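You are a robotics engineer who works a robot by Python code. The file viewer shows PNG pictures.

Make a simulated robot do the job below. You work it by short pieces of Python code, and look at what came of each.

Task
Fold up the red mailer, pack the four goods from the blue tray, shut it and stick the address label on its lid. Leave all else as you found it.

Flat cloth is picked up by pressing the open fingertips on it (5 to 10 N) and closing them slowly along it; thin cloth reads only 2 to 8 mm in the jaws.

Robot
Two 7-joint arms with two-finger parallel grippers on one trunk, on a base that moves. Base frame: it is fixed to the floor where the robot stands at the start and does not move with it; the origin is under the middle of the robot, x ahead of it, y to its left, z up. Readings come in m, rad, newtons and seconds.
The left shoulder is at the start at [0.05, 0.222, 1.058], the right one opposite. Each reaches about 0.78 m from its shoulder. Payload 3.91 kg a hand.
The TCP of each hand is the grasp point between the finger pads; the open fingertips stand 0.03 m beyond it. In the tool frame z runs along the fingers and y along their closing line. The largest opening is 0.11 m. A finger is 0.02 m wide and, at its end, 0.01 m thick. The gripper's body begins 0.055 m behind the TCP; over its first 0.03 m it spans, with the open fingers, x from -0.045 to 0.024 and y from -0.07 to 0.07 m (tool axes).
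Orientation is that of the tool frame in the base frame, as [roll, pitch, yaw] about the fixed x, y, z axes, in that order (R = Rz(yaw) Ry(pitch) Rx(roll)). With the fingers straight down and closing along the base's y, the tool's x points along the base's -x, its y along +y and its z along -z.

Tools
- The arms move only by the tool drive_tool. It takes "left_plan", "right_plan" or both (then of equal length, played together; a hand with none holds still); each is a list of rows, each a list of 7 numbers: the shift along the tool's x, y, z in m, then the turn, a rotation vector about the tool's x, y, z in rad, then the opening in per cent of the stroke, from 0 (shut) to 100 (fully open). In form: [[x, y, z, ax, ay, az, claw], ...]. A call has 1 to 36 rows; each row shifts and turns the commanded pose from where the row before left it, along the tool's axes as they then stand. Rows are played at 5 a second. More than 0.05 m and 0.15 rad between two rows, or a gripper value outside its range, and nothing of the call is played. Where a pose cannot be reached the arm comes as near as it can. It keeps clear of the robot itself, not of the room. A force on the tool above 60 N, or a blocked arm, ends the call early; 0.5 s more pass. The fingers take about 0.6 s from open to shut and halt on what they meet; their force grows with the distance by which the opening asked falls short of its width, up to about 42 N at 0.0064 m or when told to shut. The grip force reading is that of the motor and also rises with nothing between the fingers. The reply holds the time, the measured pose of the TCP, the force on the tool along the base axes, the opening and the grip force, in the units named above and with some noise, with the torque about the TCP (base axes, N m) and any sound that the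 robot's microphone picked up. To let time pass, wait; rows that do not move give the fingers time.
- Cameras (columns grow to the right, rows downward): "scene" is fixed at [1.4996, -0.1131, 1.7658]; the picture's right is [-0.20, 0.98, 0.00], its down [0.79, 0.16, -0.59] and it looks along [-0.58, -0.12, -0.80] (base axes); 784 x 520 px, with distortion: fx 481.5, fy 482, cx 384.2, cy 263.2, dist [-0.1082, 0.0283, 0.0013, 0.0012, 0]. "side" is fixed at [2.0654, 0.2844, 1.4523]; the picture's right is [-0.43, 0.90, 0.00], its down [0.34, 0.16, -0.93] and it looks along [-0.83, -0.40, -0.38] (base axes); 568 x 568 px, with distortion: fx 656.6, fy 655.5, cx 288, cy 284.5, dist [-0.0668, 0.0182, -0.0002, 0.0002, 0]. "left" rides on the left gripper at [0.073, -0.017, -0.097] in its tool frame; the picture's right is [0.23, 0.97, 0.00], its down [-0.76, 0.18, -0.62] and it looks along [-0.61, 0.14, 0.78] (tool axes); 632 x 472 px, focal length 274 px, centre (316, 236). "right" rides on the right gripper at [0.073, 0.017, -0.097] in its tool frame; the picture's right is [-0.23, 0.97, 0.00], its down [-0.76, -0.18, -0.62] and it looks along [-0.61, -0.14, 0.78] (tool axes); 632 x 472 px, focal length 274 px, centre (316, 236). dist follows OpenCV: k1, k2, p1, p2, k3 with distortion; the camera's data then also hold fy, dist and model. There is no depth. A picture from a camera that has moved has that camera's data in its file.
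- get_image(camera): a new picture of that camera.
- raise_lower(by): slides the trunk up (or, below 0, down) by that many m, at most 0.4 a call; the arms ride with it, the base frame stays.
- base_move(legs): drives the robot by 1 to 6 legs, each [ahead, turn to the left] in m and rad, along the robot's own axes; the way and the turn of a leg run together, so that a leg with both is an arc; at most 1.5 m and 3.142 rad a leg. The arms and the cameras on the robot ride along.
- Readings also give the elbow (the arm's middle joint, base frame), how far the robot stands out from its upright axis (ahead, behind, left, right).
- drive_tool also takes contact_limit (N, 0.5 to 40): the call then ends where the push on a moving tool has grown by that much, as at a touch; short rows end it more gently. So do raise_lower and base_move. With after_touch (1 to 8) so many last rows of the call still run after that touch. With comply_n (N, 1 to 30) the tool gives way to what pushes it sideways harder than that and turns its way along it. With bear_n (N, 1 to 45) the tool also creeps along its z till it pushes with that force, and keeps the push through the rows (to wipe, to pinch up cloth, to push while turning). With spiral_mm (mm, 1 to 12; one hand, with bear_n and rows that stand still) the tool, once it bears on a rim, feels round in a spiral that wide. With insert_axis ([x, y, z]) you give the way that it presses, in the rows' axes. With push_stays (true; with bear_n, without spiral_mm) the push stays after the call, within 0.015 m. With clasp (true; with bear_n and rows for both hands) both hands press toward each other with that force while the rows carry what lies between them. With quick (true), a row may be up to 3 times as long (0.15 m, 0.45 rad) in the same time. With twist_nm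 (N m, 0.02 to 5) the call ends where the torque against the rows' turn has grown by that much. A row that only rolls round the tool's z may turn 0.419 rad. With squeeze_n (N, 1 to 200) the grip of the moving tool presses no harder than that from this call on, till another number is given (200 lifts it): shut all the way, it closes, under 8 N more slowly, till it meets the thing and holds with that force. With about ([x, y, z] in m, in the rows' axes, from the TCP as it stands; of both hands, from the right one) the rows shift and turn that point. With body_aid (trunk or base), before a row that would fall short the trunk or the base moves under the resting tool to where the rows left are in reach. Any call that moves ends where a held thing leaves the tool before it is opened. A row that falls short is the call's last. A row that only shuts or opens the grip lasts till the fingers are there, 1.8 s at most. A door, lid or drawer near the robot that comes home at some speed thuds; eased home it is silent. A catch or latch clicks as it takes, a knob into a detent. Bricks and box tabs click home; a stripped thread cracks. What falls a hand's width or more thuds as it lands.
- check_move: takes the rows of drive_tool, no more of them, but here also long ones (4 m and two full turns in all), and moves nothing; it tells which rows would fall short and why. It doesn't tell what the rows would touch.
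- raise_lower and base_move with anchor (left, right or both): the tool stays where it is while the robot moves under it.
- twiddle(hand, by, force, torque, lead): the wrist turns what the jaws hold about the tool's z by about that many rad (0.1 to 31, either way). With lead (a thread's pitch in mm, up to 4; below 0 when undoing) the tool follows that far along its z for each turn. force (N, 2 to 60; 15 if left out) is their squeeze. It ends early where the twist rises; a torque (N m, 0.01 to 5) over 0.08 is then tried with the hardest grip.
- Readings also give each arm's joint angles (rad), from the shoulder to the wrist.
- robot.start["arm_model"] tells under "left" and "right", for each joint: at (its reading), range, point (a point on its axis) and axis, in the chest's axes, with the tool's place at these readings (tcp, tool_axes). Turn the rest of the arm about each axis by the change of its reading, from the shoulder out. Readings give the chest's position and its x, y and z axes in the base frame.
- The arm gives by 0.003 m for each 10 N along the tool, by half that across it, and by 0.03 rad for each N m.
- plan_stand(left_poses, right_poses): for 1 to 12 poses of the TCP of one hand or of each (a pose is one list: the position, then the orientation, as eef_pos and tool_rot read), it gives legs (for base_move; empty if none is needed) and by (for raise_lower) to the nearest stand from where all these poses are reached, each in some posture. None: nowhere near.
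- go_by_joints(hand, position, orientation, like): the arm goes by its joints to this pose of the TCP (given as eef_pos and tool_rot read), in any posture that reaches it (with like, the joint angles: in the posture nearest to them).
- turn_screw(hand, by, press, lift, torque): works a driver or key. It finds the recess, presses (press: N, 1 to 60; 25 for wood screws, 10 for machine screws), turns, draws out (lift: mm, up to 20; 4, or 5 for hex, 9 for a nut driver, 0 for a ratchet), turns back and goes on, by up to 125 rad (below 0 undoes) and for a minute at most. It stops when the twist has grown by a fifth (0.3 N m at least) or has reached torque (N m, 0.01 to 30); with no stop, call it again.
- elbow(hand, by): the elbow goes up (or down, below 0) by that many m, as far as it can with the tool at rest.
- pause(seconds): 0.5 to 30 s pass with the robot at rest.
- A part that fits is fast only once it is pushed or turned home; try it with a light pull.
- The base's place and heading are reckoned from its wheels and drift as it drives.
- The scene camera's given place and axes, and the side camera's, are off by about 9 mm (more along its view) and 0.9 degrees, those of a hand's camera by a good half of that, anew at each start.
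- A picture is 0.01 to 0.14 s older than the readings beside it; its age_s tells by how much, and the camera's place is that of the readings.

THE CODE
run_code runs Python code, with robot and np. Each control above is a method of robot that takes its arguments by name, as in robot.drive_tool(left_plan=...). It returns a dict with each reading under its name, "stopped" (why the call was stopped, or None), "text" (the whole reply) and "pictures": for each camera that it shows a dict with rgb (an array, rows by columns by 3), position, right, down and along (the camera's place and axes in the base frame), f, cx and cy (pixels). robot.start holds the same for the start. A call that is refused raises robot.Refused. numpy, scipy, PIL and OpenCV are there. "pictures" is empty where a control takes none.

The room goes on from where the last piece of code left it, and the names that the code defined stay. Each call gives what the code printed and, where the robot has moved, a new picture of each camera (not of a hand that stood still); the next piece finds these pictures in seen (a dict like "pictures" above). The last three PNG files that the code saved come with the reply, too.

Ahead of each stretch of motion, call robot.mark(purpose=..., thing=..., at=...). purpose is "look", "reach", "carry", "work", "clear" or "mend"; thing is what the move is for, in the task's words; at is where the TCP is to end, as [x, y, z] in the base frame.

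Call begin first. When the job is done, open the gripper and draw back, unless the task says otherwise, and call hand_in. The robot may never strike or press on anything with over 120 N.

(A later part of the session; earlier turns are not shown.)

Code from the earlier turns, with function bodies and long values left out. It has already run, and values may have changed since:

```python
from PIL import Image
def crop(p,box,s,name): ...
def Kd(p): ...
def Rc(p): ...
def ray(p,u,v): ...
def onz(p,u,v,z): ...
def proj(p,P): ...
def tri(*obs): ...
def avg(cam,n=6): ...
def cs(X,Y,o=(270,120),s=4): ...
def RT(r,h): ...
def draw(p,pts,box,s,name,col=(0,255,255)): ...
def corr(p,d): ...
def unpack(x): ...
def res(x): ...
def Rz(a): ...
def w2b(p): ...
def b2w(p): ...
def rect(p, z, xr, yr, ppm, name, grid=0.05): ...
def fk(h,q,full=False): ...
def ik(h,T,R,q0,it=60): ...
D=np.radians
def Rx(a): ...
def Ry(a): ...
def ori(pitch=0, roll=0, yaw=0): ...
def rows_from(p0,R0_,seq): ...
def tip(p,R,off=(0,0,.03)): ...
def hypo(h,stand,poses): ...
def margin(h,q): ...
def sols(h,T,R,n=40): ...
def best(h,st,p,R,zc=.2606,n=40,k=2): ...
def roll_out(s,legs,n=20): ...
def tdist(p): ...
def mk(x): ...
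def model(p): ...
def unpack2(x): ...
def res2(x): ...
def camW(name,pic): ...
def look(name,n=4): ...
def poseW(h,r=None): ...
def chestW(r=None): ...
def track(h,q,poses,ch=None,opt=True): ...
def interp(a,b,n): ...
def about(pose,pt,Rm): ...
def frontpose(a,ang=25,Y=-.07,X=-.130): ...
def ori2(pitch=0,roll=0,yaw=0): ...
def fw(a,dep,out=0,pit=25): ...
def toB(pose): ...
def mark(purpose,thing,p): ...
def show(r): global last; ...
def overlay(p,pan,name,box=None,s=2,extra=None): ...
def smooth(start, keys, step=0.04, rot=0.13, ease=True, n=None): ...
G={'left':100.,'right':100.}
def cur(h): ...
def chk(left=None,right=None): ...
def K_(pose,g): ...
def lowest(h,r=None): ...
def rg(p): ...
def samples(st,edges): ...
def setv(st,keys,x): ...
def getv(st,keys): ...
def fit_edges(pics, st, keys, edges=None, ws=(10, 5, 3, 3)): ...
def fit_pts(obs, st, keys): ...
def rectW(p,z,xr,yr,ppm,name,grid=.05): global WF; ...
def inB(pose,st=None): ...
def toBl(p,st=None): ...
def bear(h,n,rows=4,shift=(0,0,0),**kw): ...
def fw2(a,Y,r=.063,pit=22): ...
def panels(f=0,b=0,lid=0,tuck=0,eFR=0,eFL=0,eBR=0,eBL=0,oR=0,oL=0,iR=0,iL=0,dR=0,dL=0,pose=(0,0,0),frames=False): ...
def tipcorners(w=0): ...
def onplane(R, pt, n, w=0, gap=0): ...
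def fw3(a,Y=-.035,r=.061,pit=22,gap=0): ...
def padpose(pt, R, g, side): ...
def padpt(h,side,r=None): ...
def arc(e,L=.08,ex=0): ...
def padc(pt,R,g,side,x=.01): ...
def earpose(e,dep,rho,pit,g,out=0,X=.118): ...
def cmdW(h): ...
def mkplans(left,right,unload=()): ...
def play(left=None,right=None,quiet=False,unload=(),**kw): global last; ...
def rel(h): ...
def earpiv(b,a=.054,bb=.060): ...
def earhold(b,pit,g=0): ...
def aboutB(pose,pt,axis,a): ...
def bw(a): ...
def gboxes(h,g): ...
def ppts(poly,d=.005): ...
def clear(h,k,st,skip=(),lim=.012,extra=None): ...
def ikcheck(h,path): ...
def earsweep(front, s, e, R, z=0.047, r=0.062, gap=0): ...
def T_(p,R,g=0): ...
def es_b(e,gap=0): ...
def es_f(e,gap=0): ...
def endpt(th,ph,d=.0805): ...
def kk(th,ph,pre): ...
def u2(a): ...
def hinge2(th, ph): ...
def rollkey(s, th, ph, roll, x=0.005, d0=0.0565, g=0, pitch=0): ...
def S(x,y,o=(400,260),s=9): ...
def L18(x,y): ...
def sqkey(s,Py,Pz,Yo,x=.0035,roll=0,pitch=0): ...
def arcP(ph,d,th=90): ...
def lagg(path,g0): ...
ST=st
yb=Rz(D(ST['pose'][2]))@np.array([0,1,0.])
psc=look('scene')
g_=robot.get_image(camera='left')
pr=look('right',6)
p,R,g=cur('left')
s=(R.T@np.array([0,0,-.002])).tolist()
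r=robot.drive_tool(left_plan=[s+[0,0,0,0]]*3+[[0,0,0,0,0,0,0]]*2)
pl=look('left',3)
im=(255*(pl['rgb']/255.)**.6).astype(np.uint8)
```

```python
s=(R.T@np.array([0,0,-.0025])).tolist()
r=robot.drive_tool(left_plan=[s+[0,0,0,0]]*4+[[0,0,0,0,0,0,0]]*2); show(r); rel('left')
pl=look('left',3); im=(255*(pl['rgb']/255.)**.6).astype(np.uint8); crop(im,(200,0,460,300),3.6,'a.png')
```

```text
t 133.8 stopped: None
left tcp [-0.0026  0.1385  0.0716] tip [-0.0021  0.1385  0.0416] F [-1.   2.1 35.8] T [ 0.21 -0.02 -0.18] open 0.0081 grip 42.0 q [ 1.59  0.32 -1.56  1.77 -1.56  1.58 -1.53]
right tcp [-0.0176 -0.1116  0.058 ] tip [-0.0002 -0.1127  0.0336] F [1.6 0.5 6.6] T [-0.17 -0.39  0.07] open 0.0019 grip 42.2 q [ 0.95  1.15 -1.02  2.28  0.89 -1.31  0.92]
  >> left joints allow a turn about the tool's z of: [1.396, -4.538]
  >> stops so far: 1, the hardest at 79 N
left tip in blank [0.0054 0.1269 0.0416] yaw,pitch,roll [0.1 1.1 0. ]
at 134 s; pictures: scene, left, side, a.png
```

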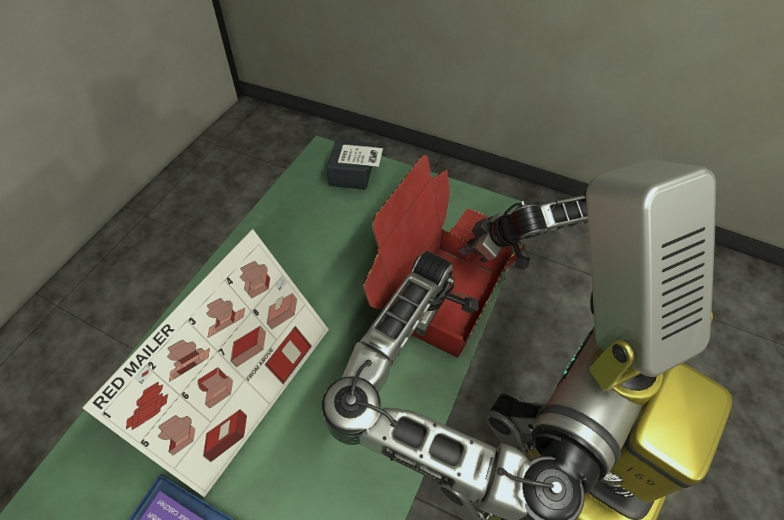

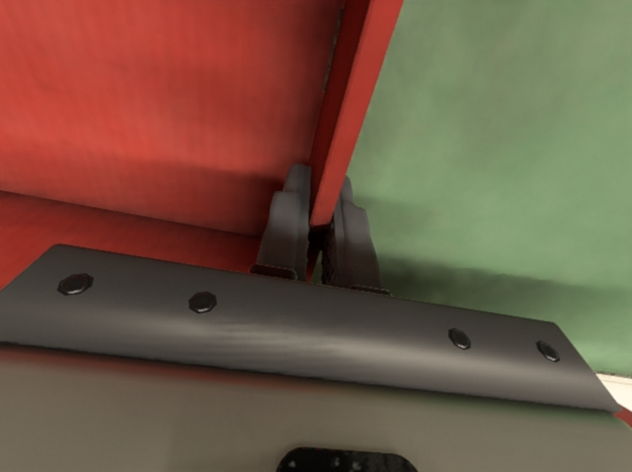

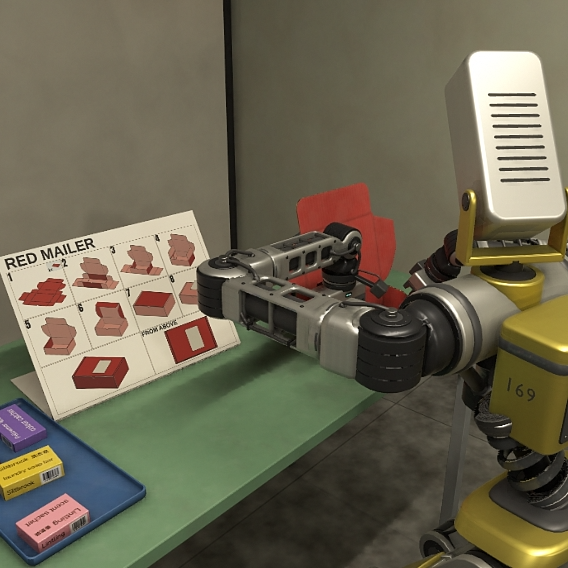

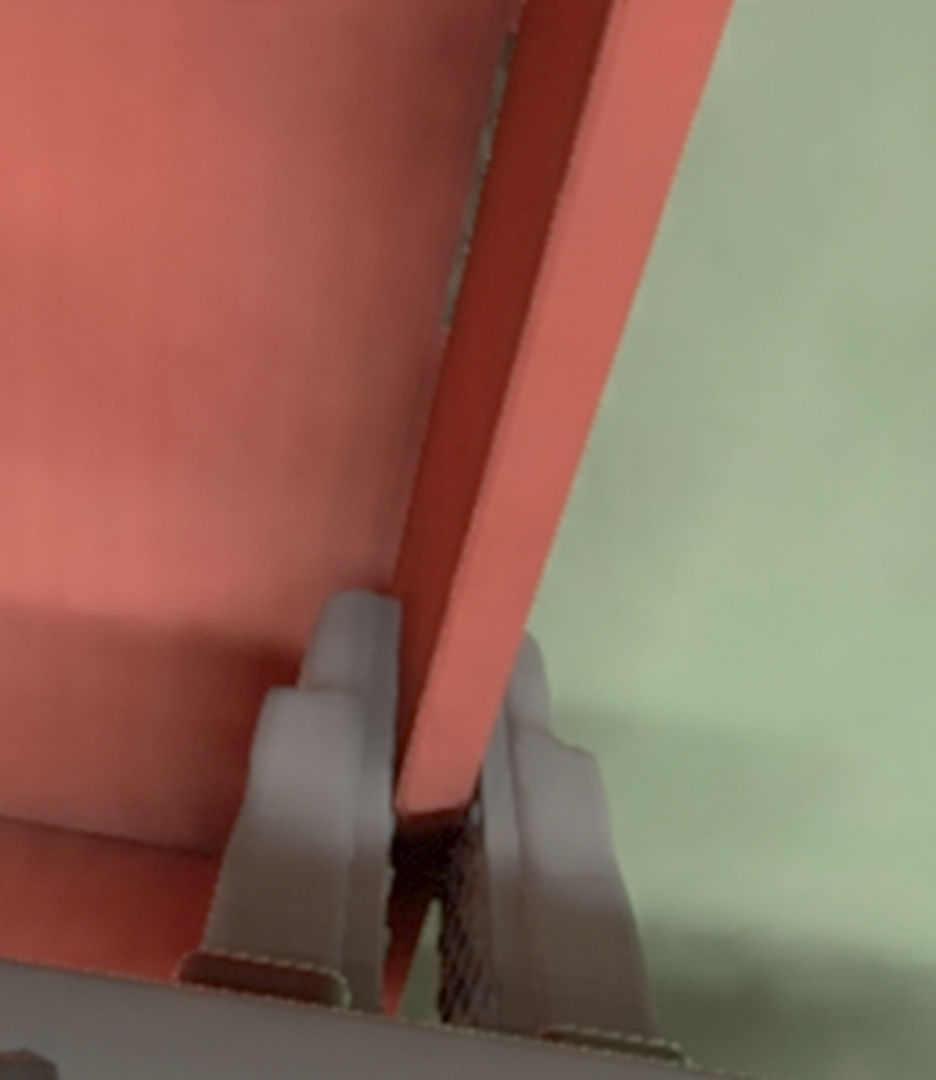

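```python
p,R,g=cur('left')
s=(R.T@np.array([0,0,.005])).tolist()
r=robot.drive_tool(left_plan=[s+[0,0,0,0]]*3+[[0,0,0,0,0,0,12]]+[[0,0,0,0,0,0,16]]*2); G['left']=16; show(r); rel('left')
pl=look('left',3); im=(255*(pl['rgb']/255.)**.6).astype(np.uint8); crop(im,(200,0,460,300),3.6,'a.png')
psc=look('scene'); crop(psc,(400,260,520,370),9,'b.png')
```

```text
t 135.5 stopped: None
left tcp [-0.0025  0.1381  0.0689] tip [-0.0024  0.1382  0.0389] F [-0.7 -2.3  1. ] T [-0.07 -0.02  0.03] open 0.0175 grip 1.6 q [ 1.59  0.33 -1.56  1.77 -1.55  1.59 -1.54]
right tcp [-0.0176 -0.1117  0.0581] tip [-0.0003 -0.1128  0.0337] F [-1.   0.5  8.3] T [-0.16 -0.43  0.03] open 0.0019 grip 42.2 q [ 0.95  1.15 -1.02  2.28  0.89 -1.31  0.92]
  >> left joints allow a turn about the tool's z of: [1.396, -4.538]
  >> stops so far: 1, the hardest at 79 N
left tip in blank [0.0051 0.1266 0.0389] yaw,pitch,roll [-0.   0.2  0.1]
at 136 s; pictures: scene, left, side, a.png, b.png
```

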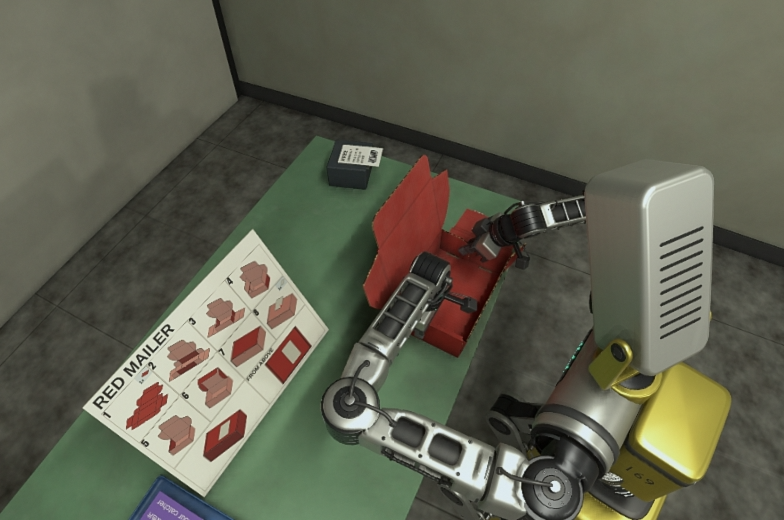

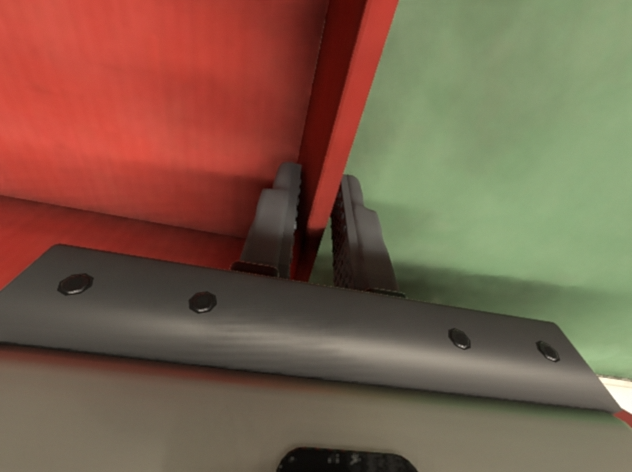

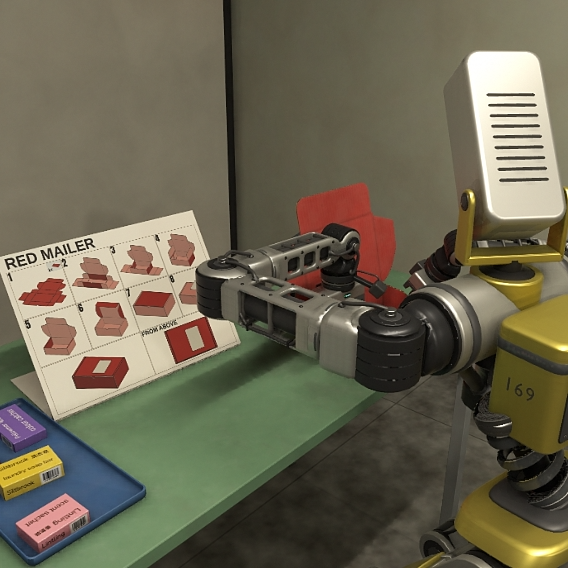

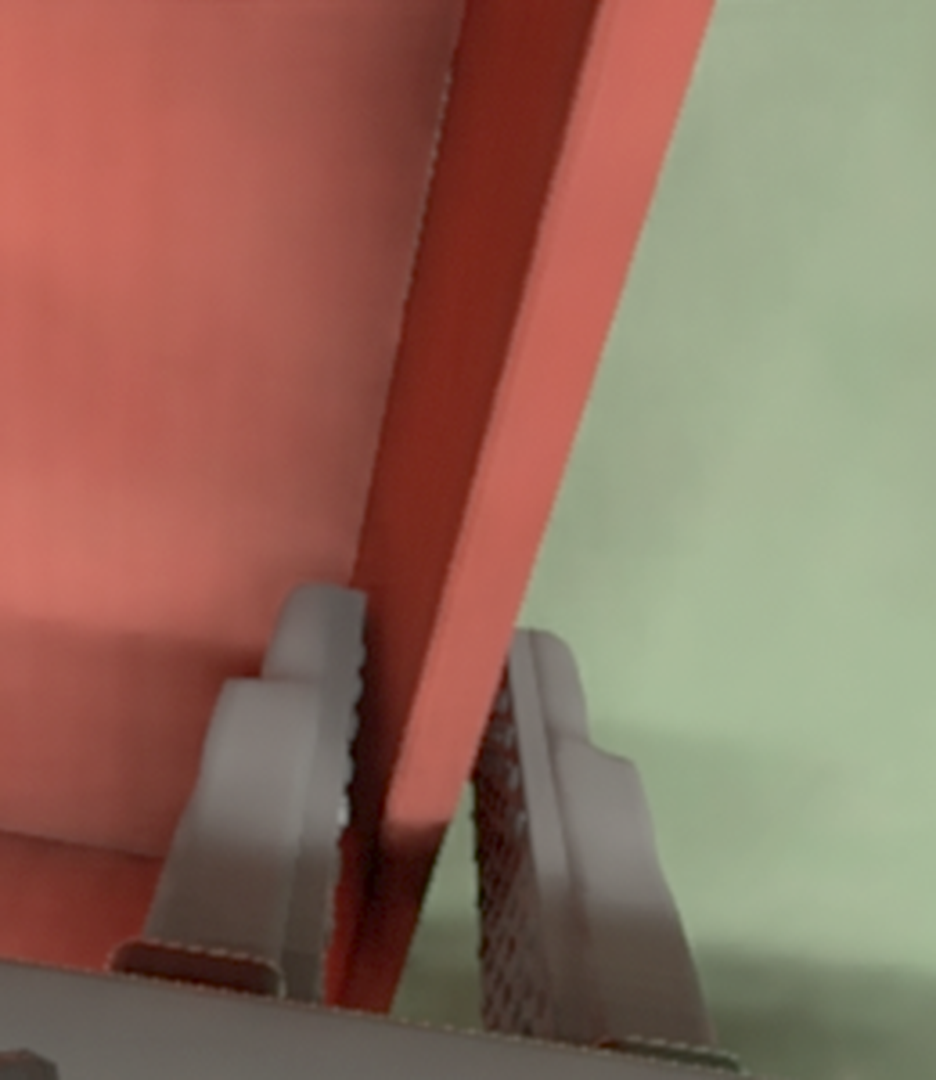

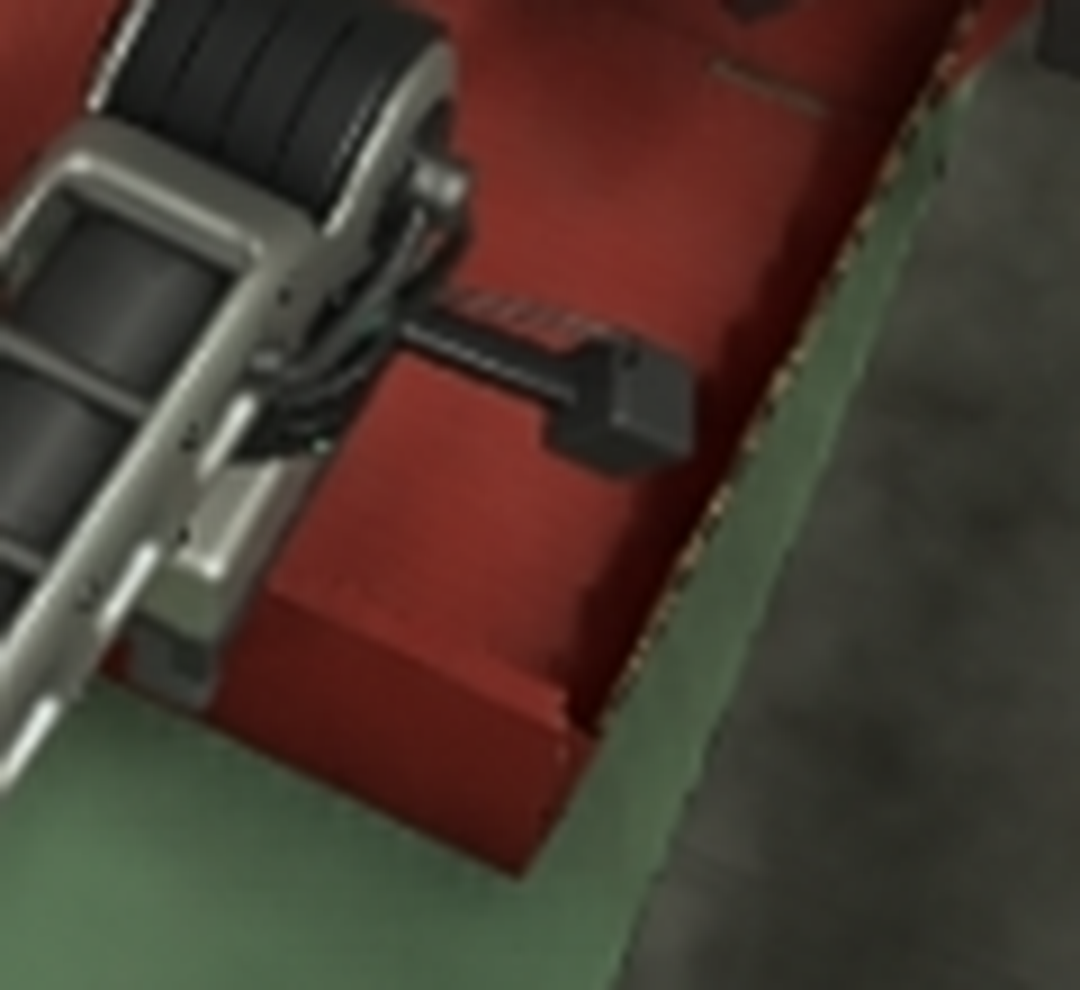

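```python
ST.update(oL=90,iL=180,f=84.7,b=89,eFL=90,eBL=90)
ks=[T_((.012,.1262,.031),ori(13,0,0),13),T_((.02,.1258,.0215),ori(25,0,0),12)]
path=smooth(cur('left'),ks,step=.02,rot=.12); print(len(path))
ikcheck('left',path); print(clear('left',path[-1],ST,lim=.02))
mark('mend','left side wall of the mailer',path[-1][0])
r=play(left=path); rel('left')
pl=look('left',3); crop(pl,(0,0,632,472),1.6,'a.png')
```

```text
5
left ik err 0.0001 min margins [1.19 0.65 0.7  0.51 0.96 0.49 1.5 ] at [4 4 4 4 4 0 0]
[('base', 'tip+', 16), ('base', 'tip-', 15), ('front', 'cam', 16), ('eFL', 'tip+', 10), ('eFL', 'tip-', 10), ('eFL', 'f+', 6), ('eFL', 'f-', 5), ('eFL', 'body', 8), ('eFL', 'cam', 19), ('eBL', 'tip+', 6), ('eBL', 'tip-', 5), ('eBL', 'f+', 6), ('eBL', 'f-', 5), ('oL', 'tip+', 2), ('oL', 'tip-', 9), ('oL', 'f+', 2), ('oL', 'f-', 9), ('oL', 'body', 7), ('iL', 'tip+', 10), ('iL', 'tip-', 1), ('iL', 'f+', 10), ('iL', 'f-', 1), ('iL', 'body', 6), ('table', 'tip+', 17), ('table', 'tip-', 17)]
t 136.9 stopped: None
left tcp [-0.0008  0.138   0.0504] tip [0.012  0.1372 0.0233] F [-0.  -0.3  1.3] T [-0.05  0.03 -0.02] open 0.0145 grip 1.3 q [ 1.65  0.28 -1.74  2.01 -1.98  1.55 -1.21]
right tcp [-0.0175 -0.1117  0.058 ] tip [-0.0002 -0.1128  0.0336] F [-0.1  1.   8.6] T [-0.17 -0.38  0.02] open 0.0019 grip 42.0 q [ 0.95  1.15 -1.02  2.28  0.9  -1.32  0.92]
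  >> left joints allow a turn about the tool's z of: [1.92, -4.538]
  >> stops so far: 1, the hardest at 79 N
left tip in blank [0.0195 0.1264 0.0233] yaw,pitch,roll [ 0.3 25.4 -0.3]
at 137 s; pictures: scene, left, side, a.png
```

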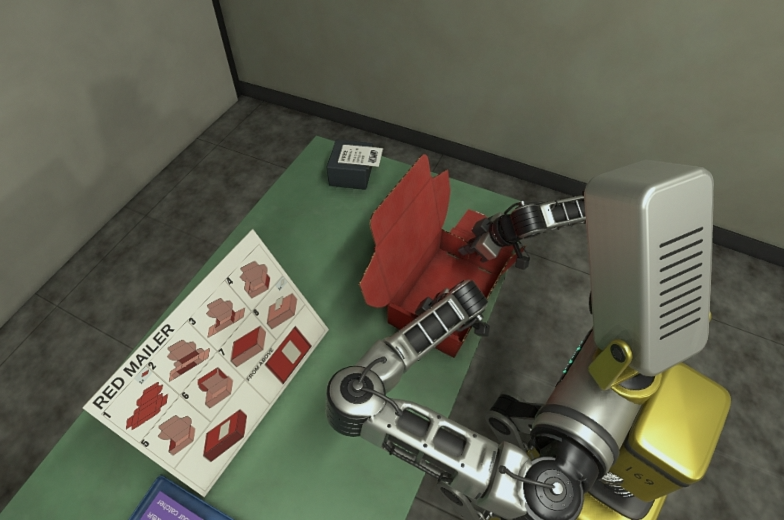

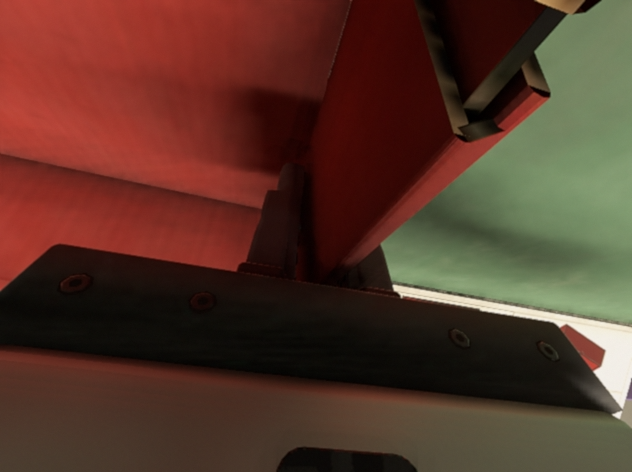

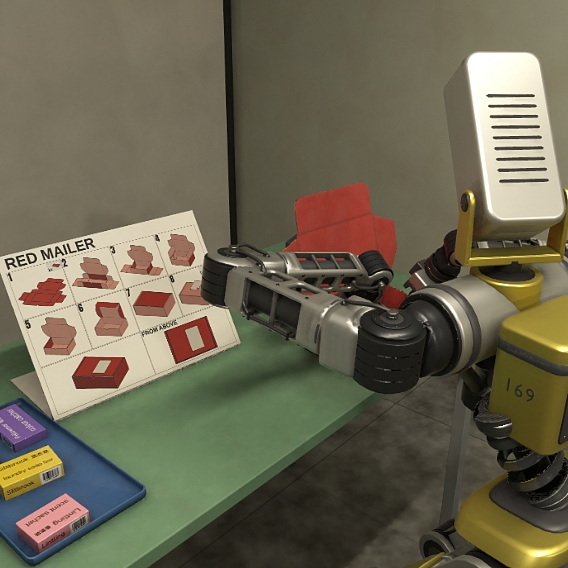

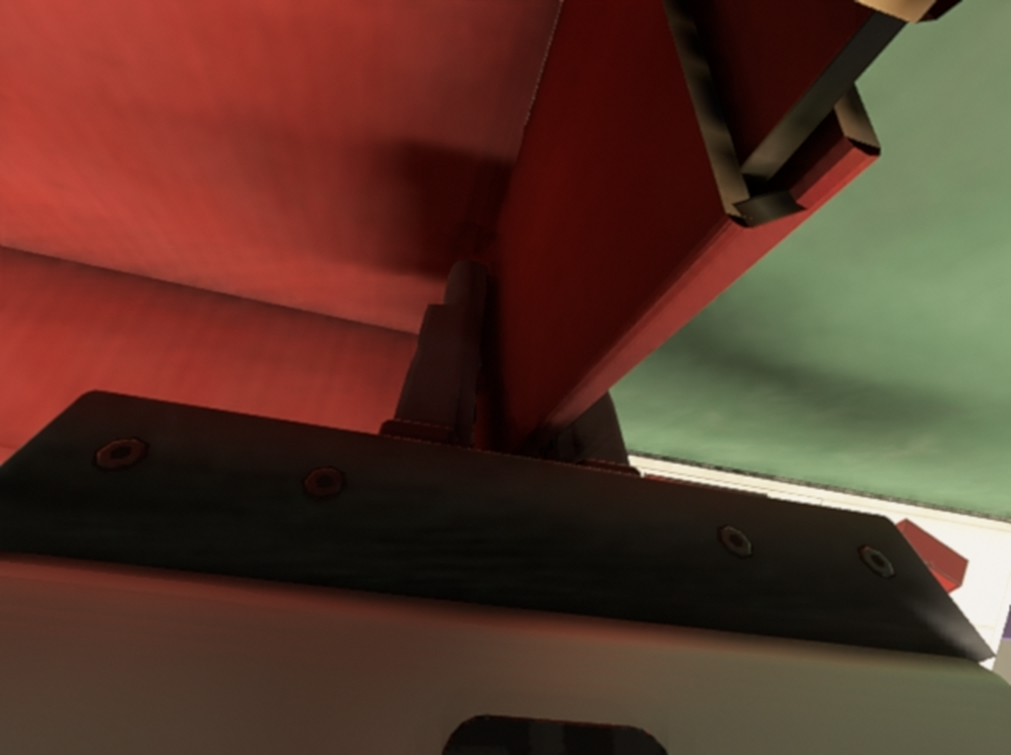

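```python
pl=look('left',8); im=(255*(pl['rgb']/255.)**.55).astype(np.uint8)
Image.fromarray(im).crop((300,0,632,290)).resize((1162,1015),Image.LANCZOS).rotate(180).save('a.png')
overlay({**pl,'rgb':im},panels(**ST),'b.png',box=(300,0,632,290),s=3.5)
def onX(p,uv,X):
    o,d=ray(p,*uv); o=toBl(o); d=Rz(-D(ST['pose'][2]))@d; return o+d*(X-o[0])/d[0]
for n,uv,X in(('inner top',(458,137),-.081),('strip outer',(502,130),-.081),('outer top out',(549,95),-.084),('outer top in',(531,88),-.084),('inner edge',(418,0),-.0805),('inner edge in',(431,0),-.0805)): print(n,onX(pl,uv,X))
print(toBl(pl['position']))
```

```text
inner top [-0.081   0.122   0.0937]
strip outer [-0.081   0.1254  0.092 ]
outer top out [-0.084   0.1254  0.0926]
outer top in [-0.084   0.1243  0.0924]
inner edge [-0.0805  0.1207  0.0771]
inner edge in [-0.0805  0.122   0.0764]
[-0.0914  0.1126  0.1072]
at 137 s; pictures: a.png, b.png
```

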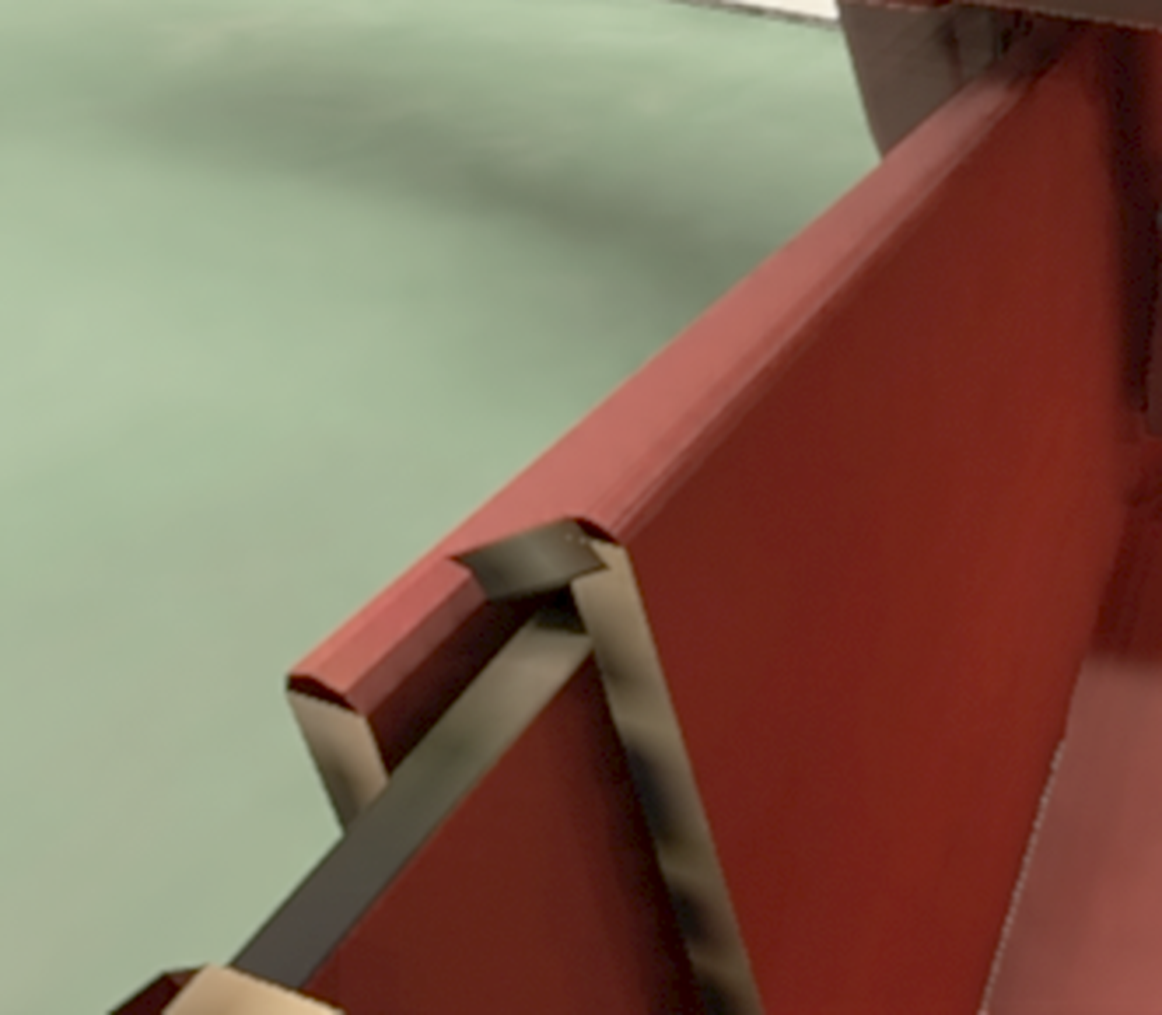

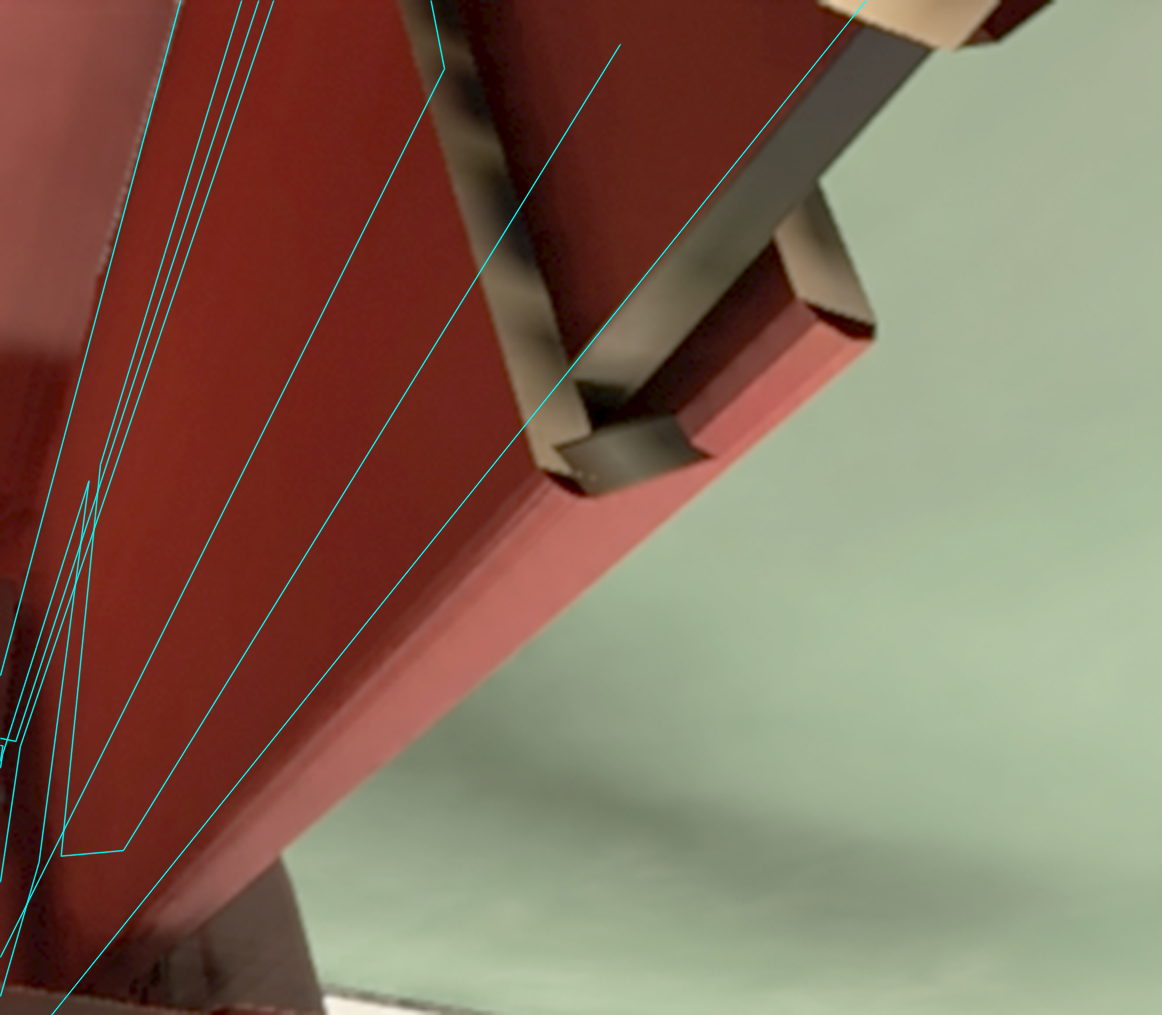

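```python
p,R,g=cur('left'); dn=lambda d:(R.T@np.array([0,0,-d])).tolist()
mark('work','left side wall of the mailer',p-[0,0,.009])
rows=[dn(.0015)+[0,0,0,0]]*2+[dn(.002)+[0,0,0,0]]*2+[dn(.003)+[0,0,0,0]]*4+[[0,0,0,0,0,0,0]]*2
r=robot.drive_tool(left_plan=rows,squeeze_n=8); G['left']=0; show(r); rel('left')
ims=[robot.get_image(camera='left') for i in range(3)]; print([x['text'] for x in ims]); pl=camW('left',ims[-1]['pictures']['left'])
im=(255*(pl['rgb']/255.)**.55).astype(np.uint8)
Image.fromarray(im).crop((250,0,632,290)).resize((1146,870),Image.LANCZOS).rotate(180).save('a.png')
```

```text
t 138.9 stopped: None
left tcp [-0.0003  0.1392  0.0408] tip [0.0121 0.1383 0.0136] F [ 1.  7. 30.] T [-0.07  0.8  -0.18] open 0.01 grip 9.2 q [ 1.63  0.29 -1.75  2.   -1.99  1.53 -1.22]
right tcp [-0.0174 -0.1119  0.0579] tip [-0.0001 -0.113   0.0335] F [ 2.3 -0.7  7.4] T [-0.15 -0.42 -0.01] open 0.0019 grip 42.1 q [ 0.95  1.15 -1.02  2.28  0.89 -1.32  0.92]
  >> left joints allow a turn about the tool's z of: [1.92, -4.538]
  >> stops so far: 1, the hardest at 79 N
left tip in blank [0.0196 0.1276 0.0136] yaw,pitch,roll [ 0.6 24.6 -0.5]
['taken', 'taken', 'taken']
at 139 s; pictures: scene, left, side, a.png
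```

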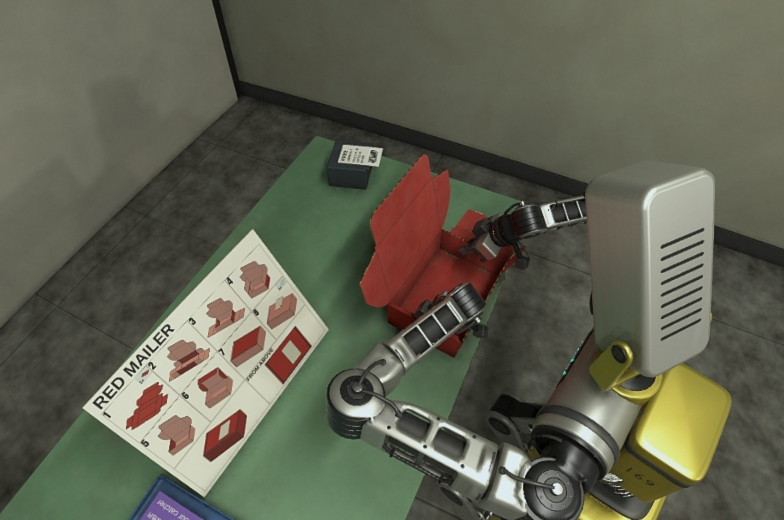

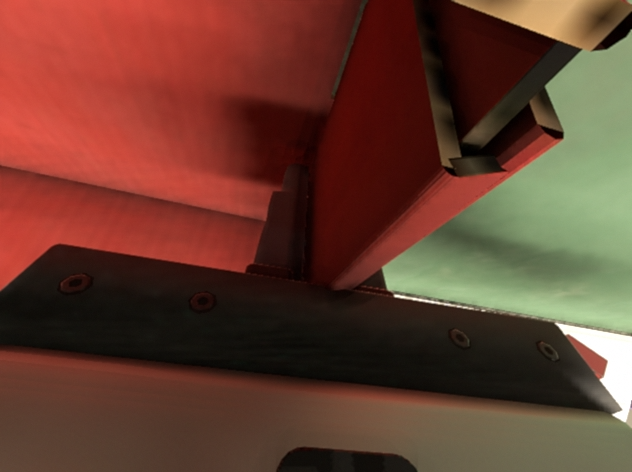

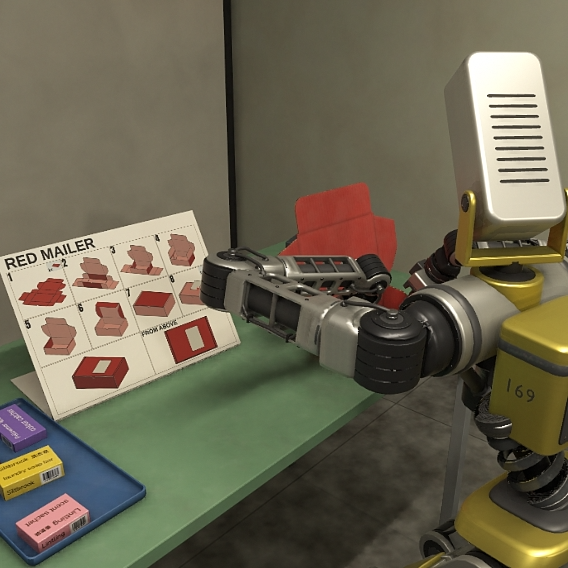

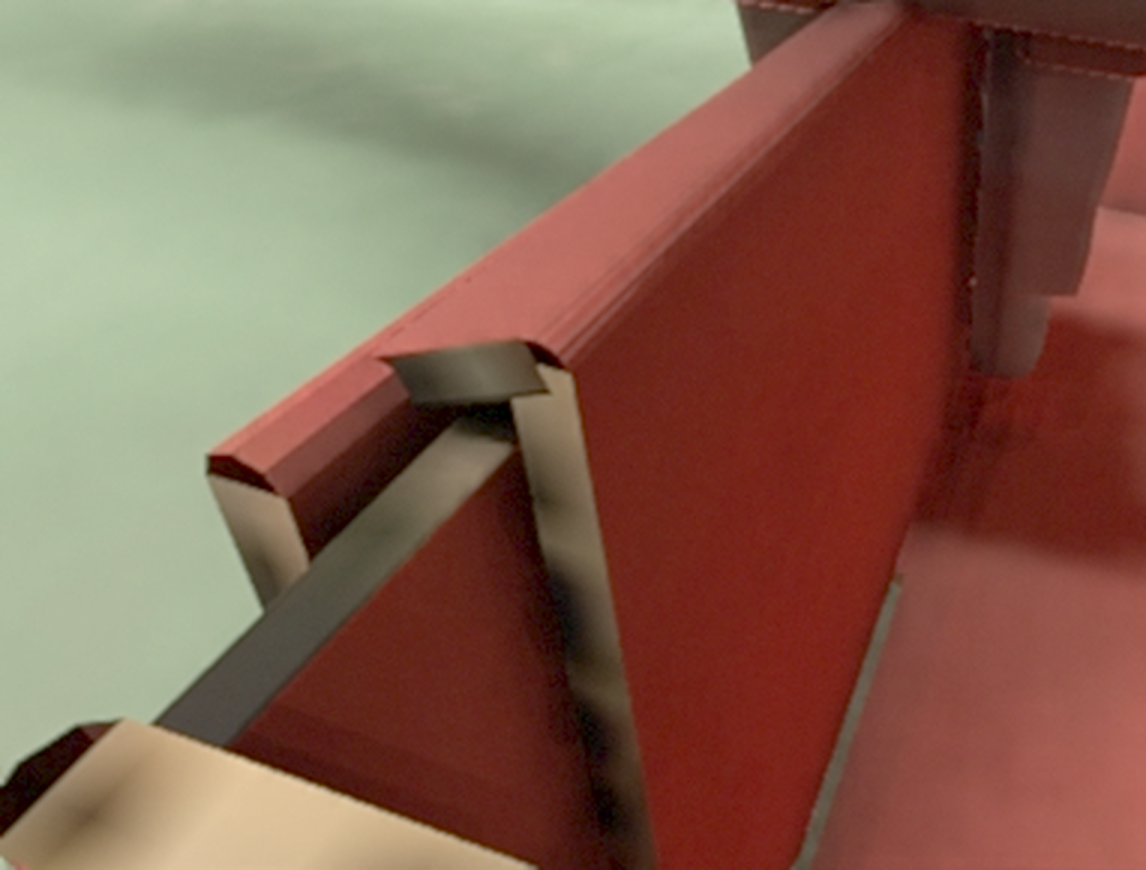

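```python
p,R,g=cur('left')
s=(R.T@(yb*.001+[0,0,-.0018])).tolist()
r=robot.drive_tool(left_plan=[s+[0,0,0,0]]*3+[[0,0,0,0,0,0,0]]*3); show(r); rel('left')
ims=[robot.get_image(camera='left') for i in range(3)]; print([x['text'] for x in ims]); pl=camW('left',ims[-1]['pictures']['left'])
im=(255*(pl['rgb']/255.)**.55).astype(np.uint8)
Image.fromarray(im).crop((250,0,632,290)).resize((1146,870),Image.LANCZOS).rotate(180).save('a.png')
```

```text
t 141.2 stopped: None
left tcp [-0.0004  0.138   0.0397] tip [0.0118 0.1373 0.0124] F [ 0.   0.6 35.2] T [0.14 1.01 0.02] open 0.0102 grip 10.6 q [ 1.63  0.29 -1.75  2.   -1.99  1.53 -1.22]
right tcp [-0.0176 -0.1121  0.0578] tip [-0.0002 -0.1131  0.0334] F [ 1.  -0.2  7.2] T [-0.21 -0.43 -0.01] open 0.0019 grip 41.9 q [ 0.95  1.15 -1.02  2.28  0.89 -1.31  0.92]
  >> left joints allow a turn about the tool's z of: [1.92, -4.538]
  >> stops so far: 1, the hardest at 79 N
left tip in blank [0.0193 0.1265 0.0124] yaw,pitch,roll [ 0.9 24.1 -0.5]
['taken', 'taken', 'taken']
at 141 s; pictures: scene, side, a.png
```

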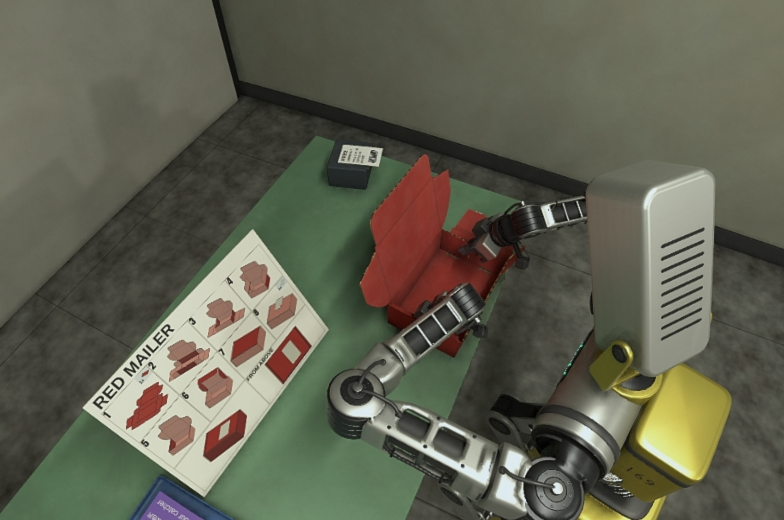

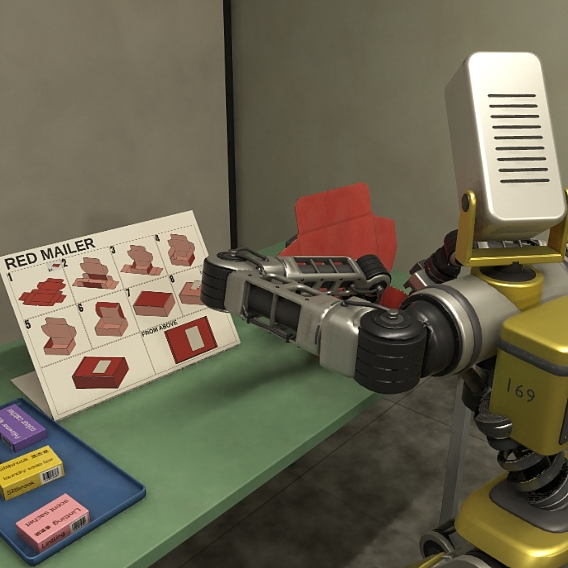

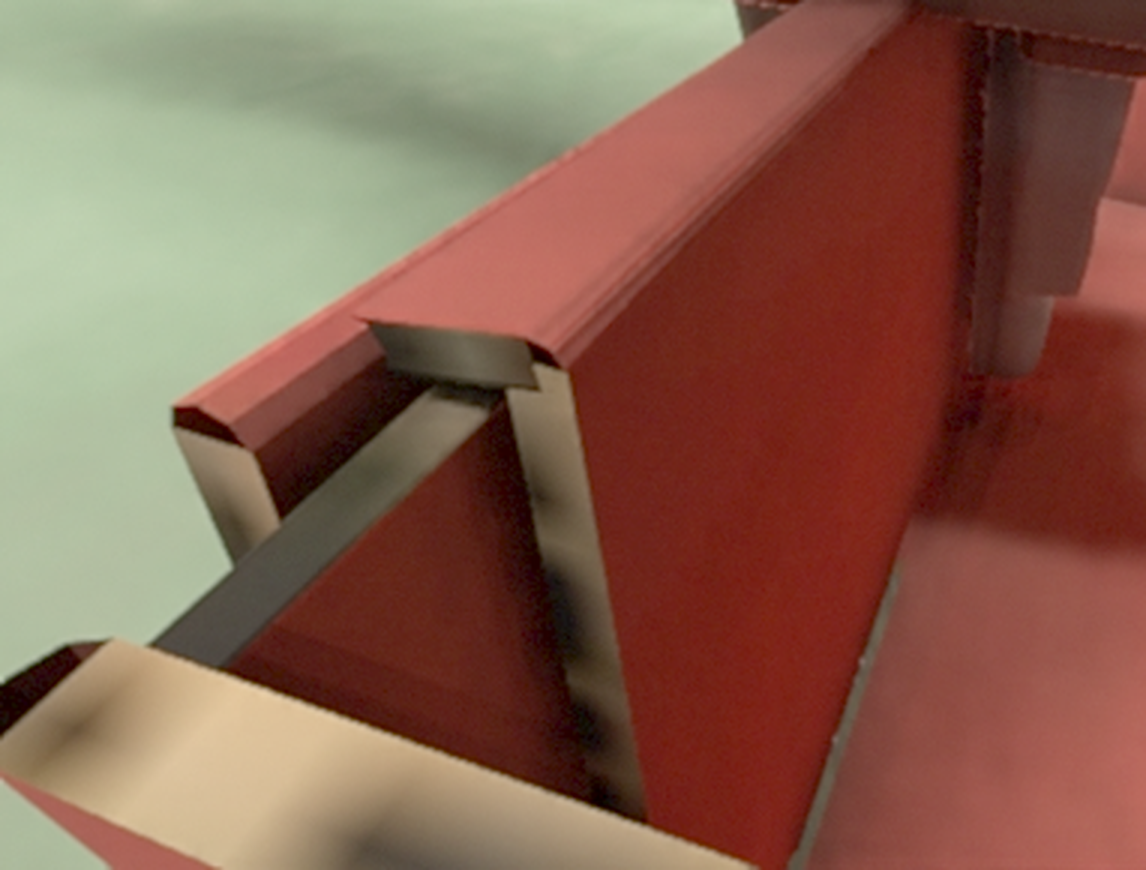

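```python
print([k for k in r.keys()])
p,R,g=cur('left')
s=(R.T@(np.array([0,0,-.002]))).tolist()
r=robot.drive_tool(left_plan=[s+[0,0,0,0]]*3+[[0,0,0,0,0,0,0]]*3); show(r); rel('left')
ims=[robot.get_image(camera='left') for i in range(3)]; print([x['text'] for x in ims]); pl=camW('left',ims[-1]['pictures']['left'])
im=(255*(pl['rgb']/255.)**.55).astype(np.uint8)
Image.fromarray(im).crop((250,0,632,290)).resize((1146,870),Image.LANCZOS).rotate(180).save('a.png')
```

```text
['stopped', 'text', 'time_s', 'left_eef_pos', 'left_tool_rot', 'left_wrist_force', 'left_mean force', 'left_ft_torque', 'left_opening', 'left_grasp_force', 'left_joint angles', 'left_elbow', 'right_eef_pos', 'right_tool_rot', 'right_wrist_force', 'right_mean force', 'right_ft_torque', 'right_opening', 'right_grasp_force', 'right_joint angles', 'right_elbow', "left joints allow a turn about the tool's z of", 'trunk travel left (down, up)', 'robot x, y, heading', 'stands out', 'chest position', 'chest axes', 'stops so far', 'pictures']
t 142.7 stopped: None
left tcp [-0.0006  0.1393  0.0384] tip [0.0115 0.1385 0.011 ] F [-0.4  1.5 46.4] T [0.23 1.37 0.06] open 0.0101 grip 10.0 q [ 1.62  0.29 -1.75  1.99 -1.98  1.53 -1.22]
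right tcp [-0.0176 -0.1121  0.0578] tip [-0.0002 -0.1131  0.0334] F [2.9 0.1 6.8] T [-0.14 -0.35 -0.03] open 0.0019 grip 42.4 q [ 0.95  1.15 -1.02  2.27  0.89 -1.31  0.92]
  >> left joints allow a turn about the tool's z of: [1.92, -4.538]
  >> stops so far: 1, the hardest at 79 N
left tip in blank [0.019  0.1277 0.011 ] yaw,pitch,roll [ 0.7 23.8 -0.5]
['taken', 'taken', 'taken']
at 143 s; pictures: scene, side, a.png
```

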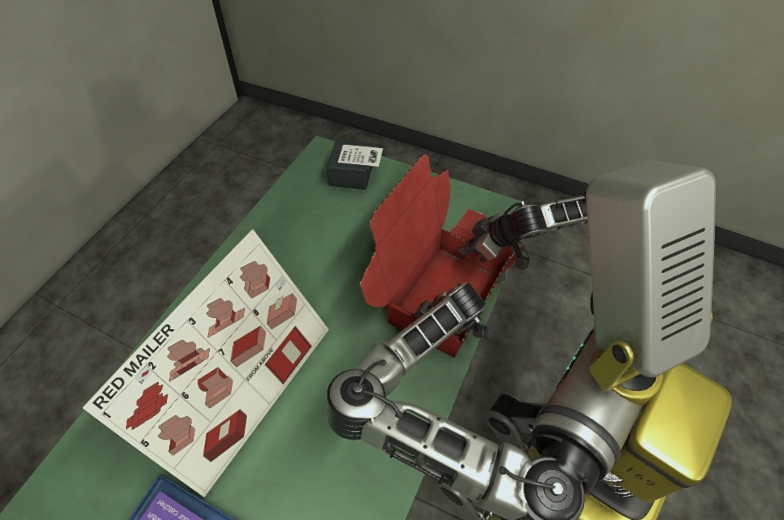

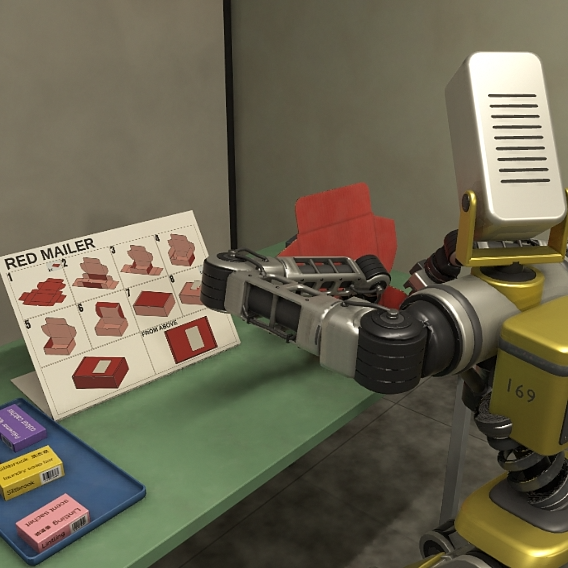

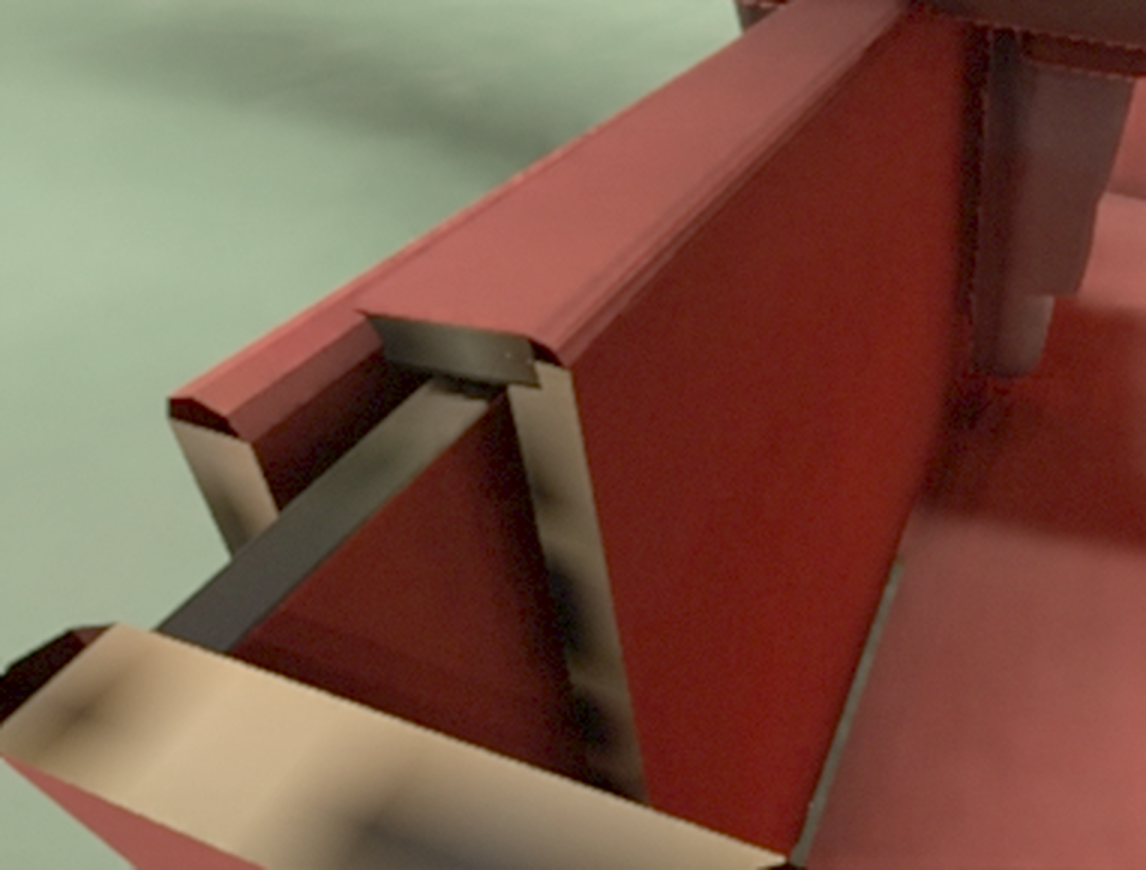

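```python
p,R,g=cur('left')
s=(R.T@(np.array([0,0,.006]))).tolist()
r=robot.drive_tool(left_plan=[s+[0,0,0,0]]*3+[s+[0,0,0,14]]+[[0,0,0,0,0,0,19]]*3); G['left']=19; show(r); rel('left')
ims=[robot.get_image(camera='left') for i in range(3)]; print([x['text'] for x in ims]); pl=camW('left',ims[-1]['pictures']['left'])
im=(255*(pl['rgb']/255.)**.55).astype(np.uint8)
Image.fromarray(im).crop((250,0,632,290)).resize((1146,870),Image.LANCZOS).rotate(180).save('a.png')
```

```text
t 144.4 stopped: None
left tcp [0.0001 0.1399 0.0411] tip [0.0128 0.1393 0.014 ] F [ 0.9 -1.1  2.6] T [0.04 0.13 0.09] open 0.0213 grip 0.0 q [ 1.64  0.29 -1.75  2.01 -1.99  1.54 -1.21]
right tcp [-0.0175 -0.1121  0.0579] tip [-0.0001 -0.1132  0.0335] F [-0.8 -0.2  7.5] T [-0.17 -0.43 -0.01] open 0.0019 grip 42.2 q [ 0.95  1.15 -1.02  2.28  0.89 -1.32  0.92]
  >> left joints allow a turn about the tool's z of: [1.92, -4.538]
  >> stops so far: 1, the hardest at 79 N
left tip in blank [0.0202 0.1285 0.014 ] yaw,pitch,roll [ 0.5 25.2  0. ]
['taken', 'taken', 'taken']
at 144 s; pictures: scene, left, side, a.png
```

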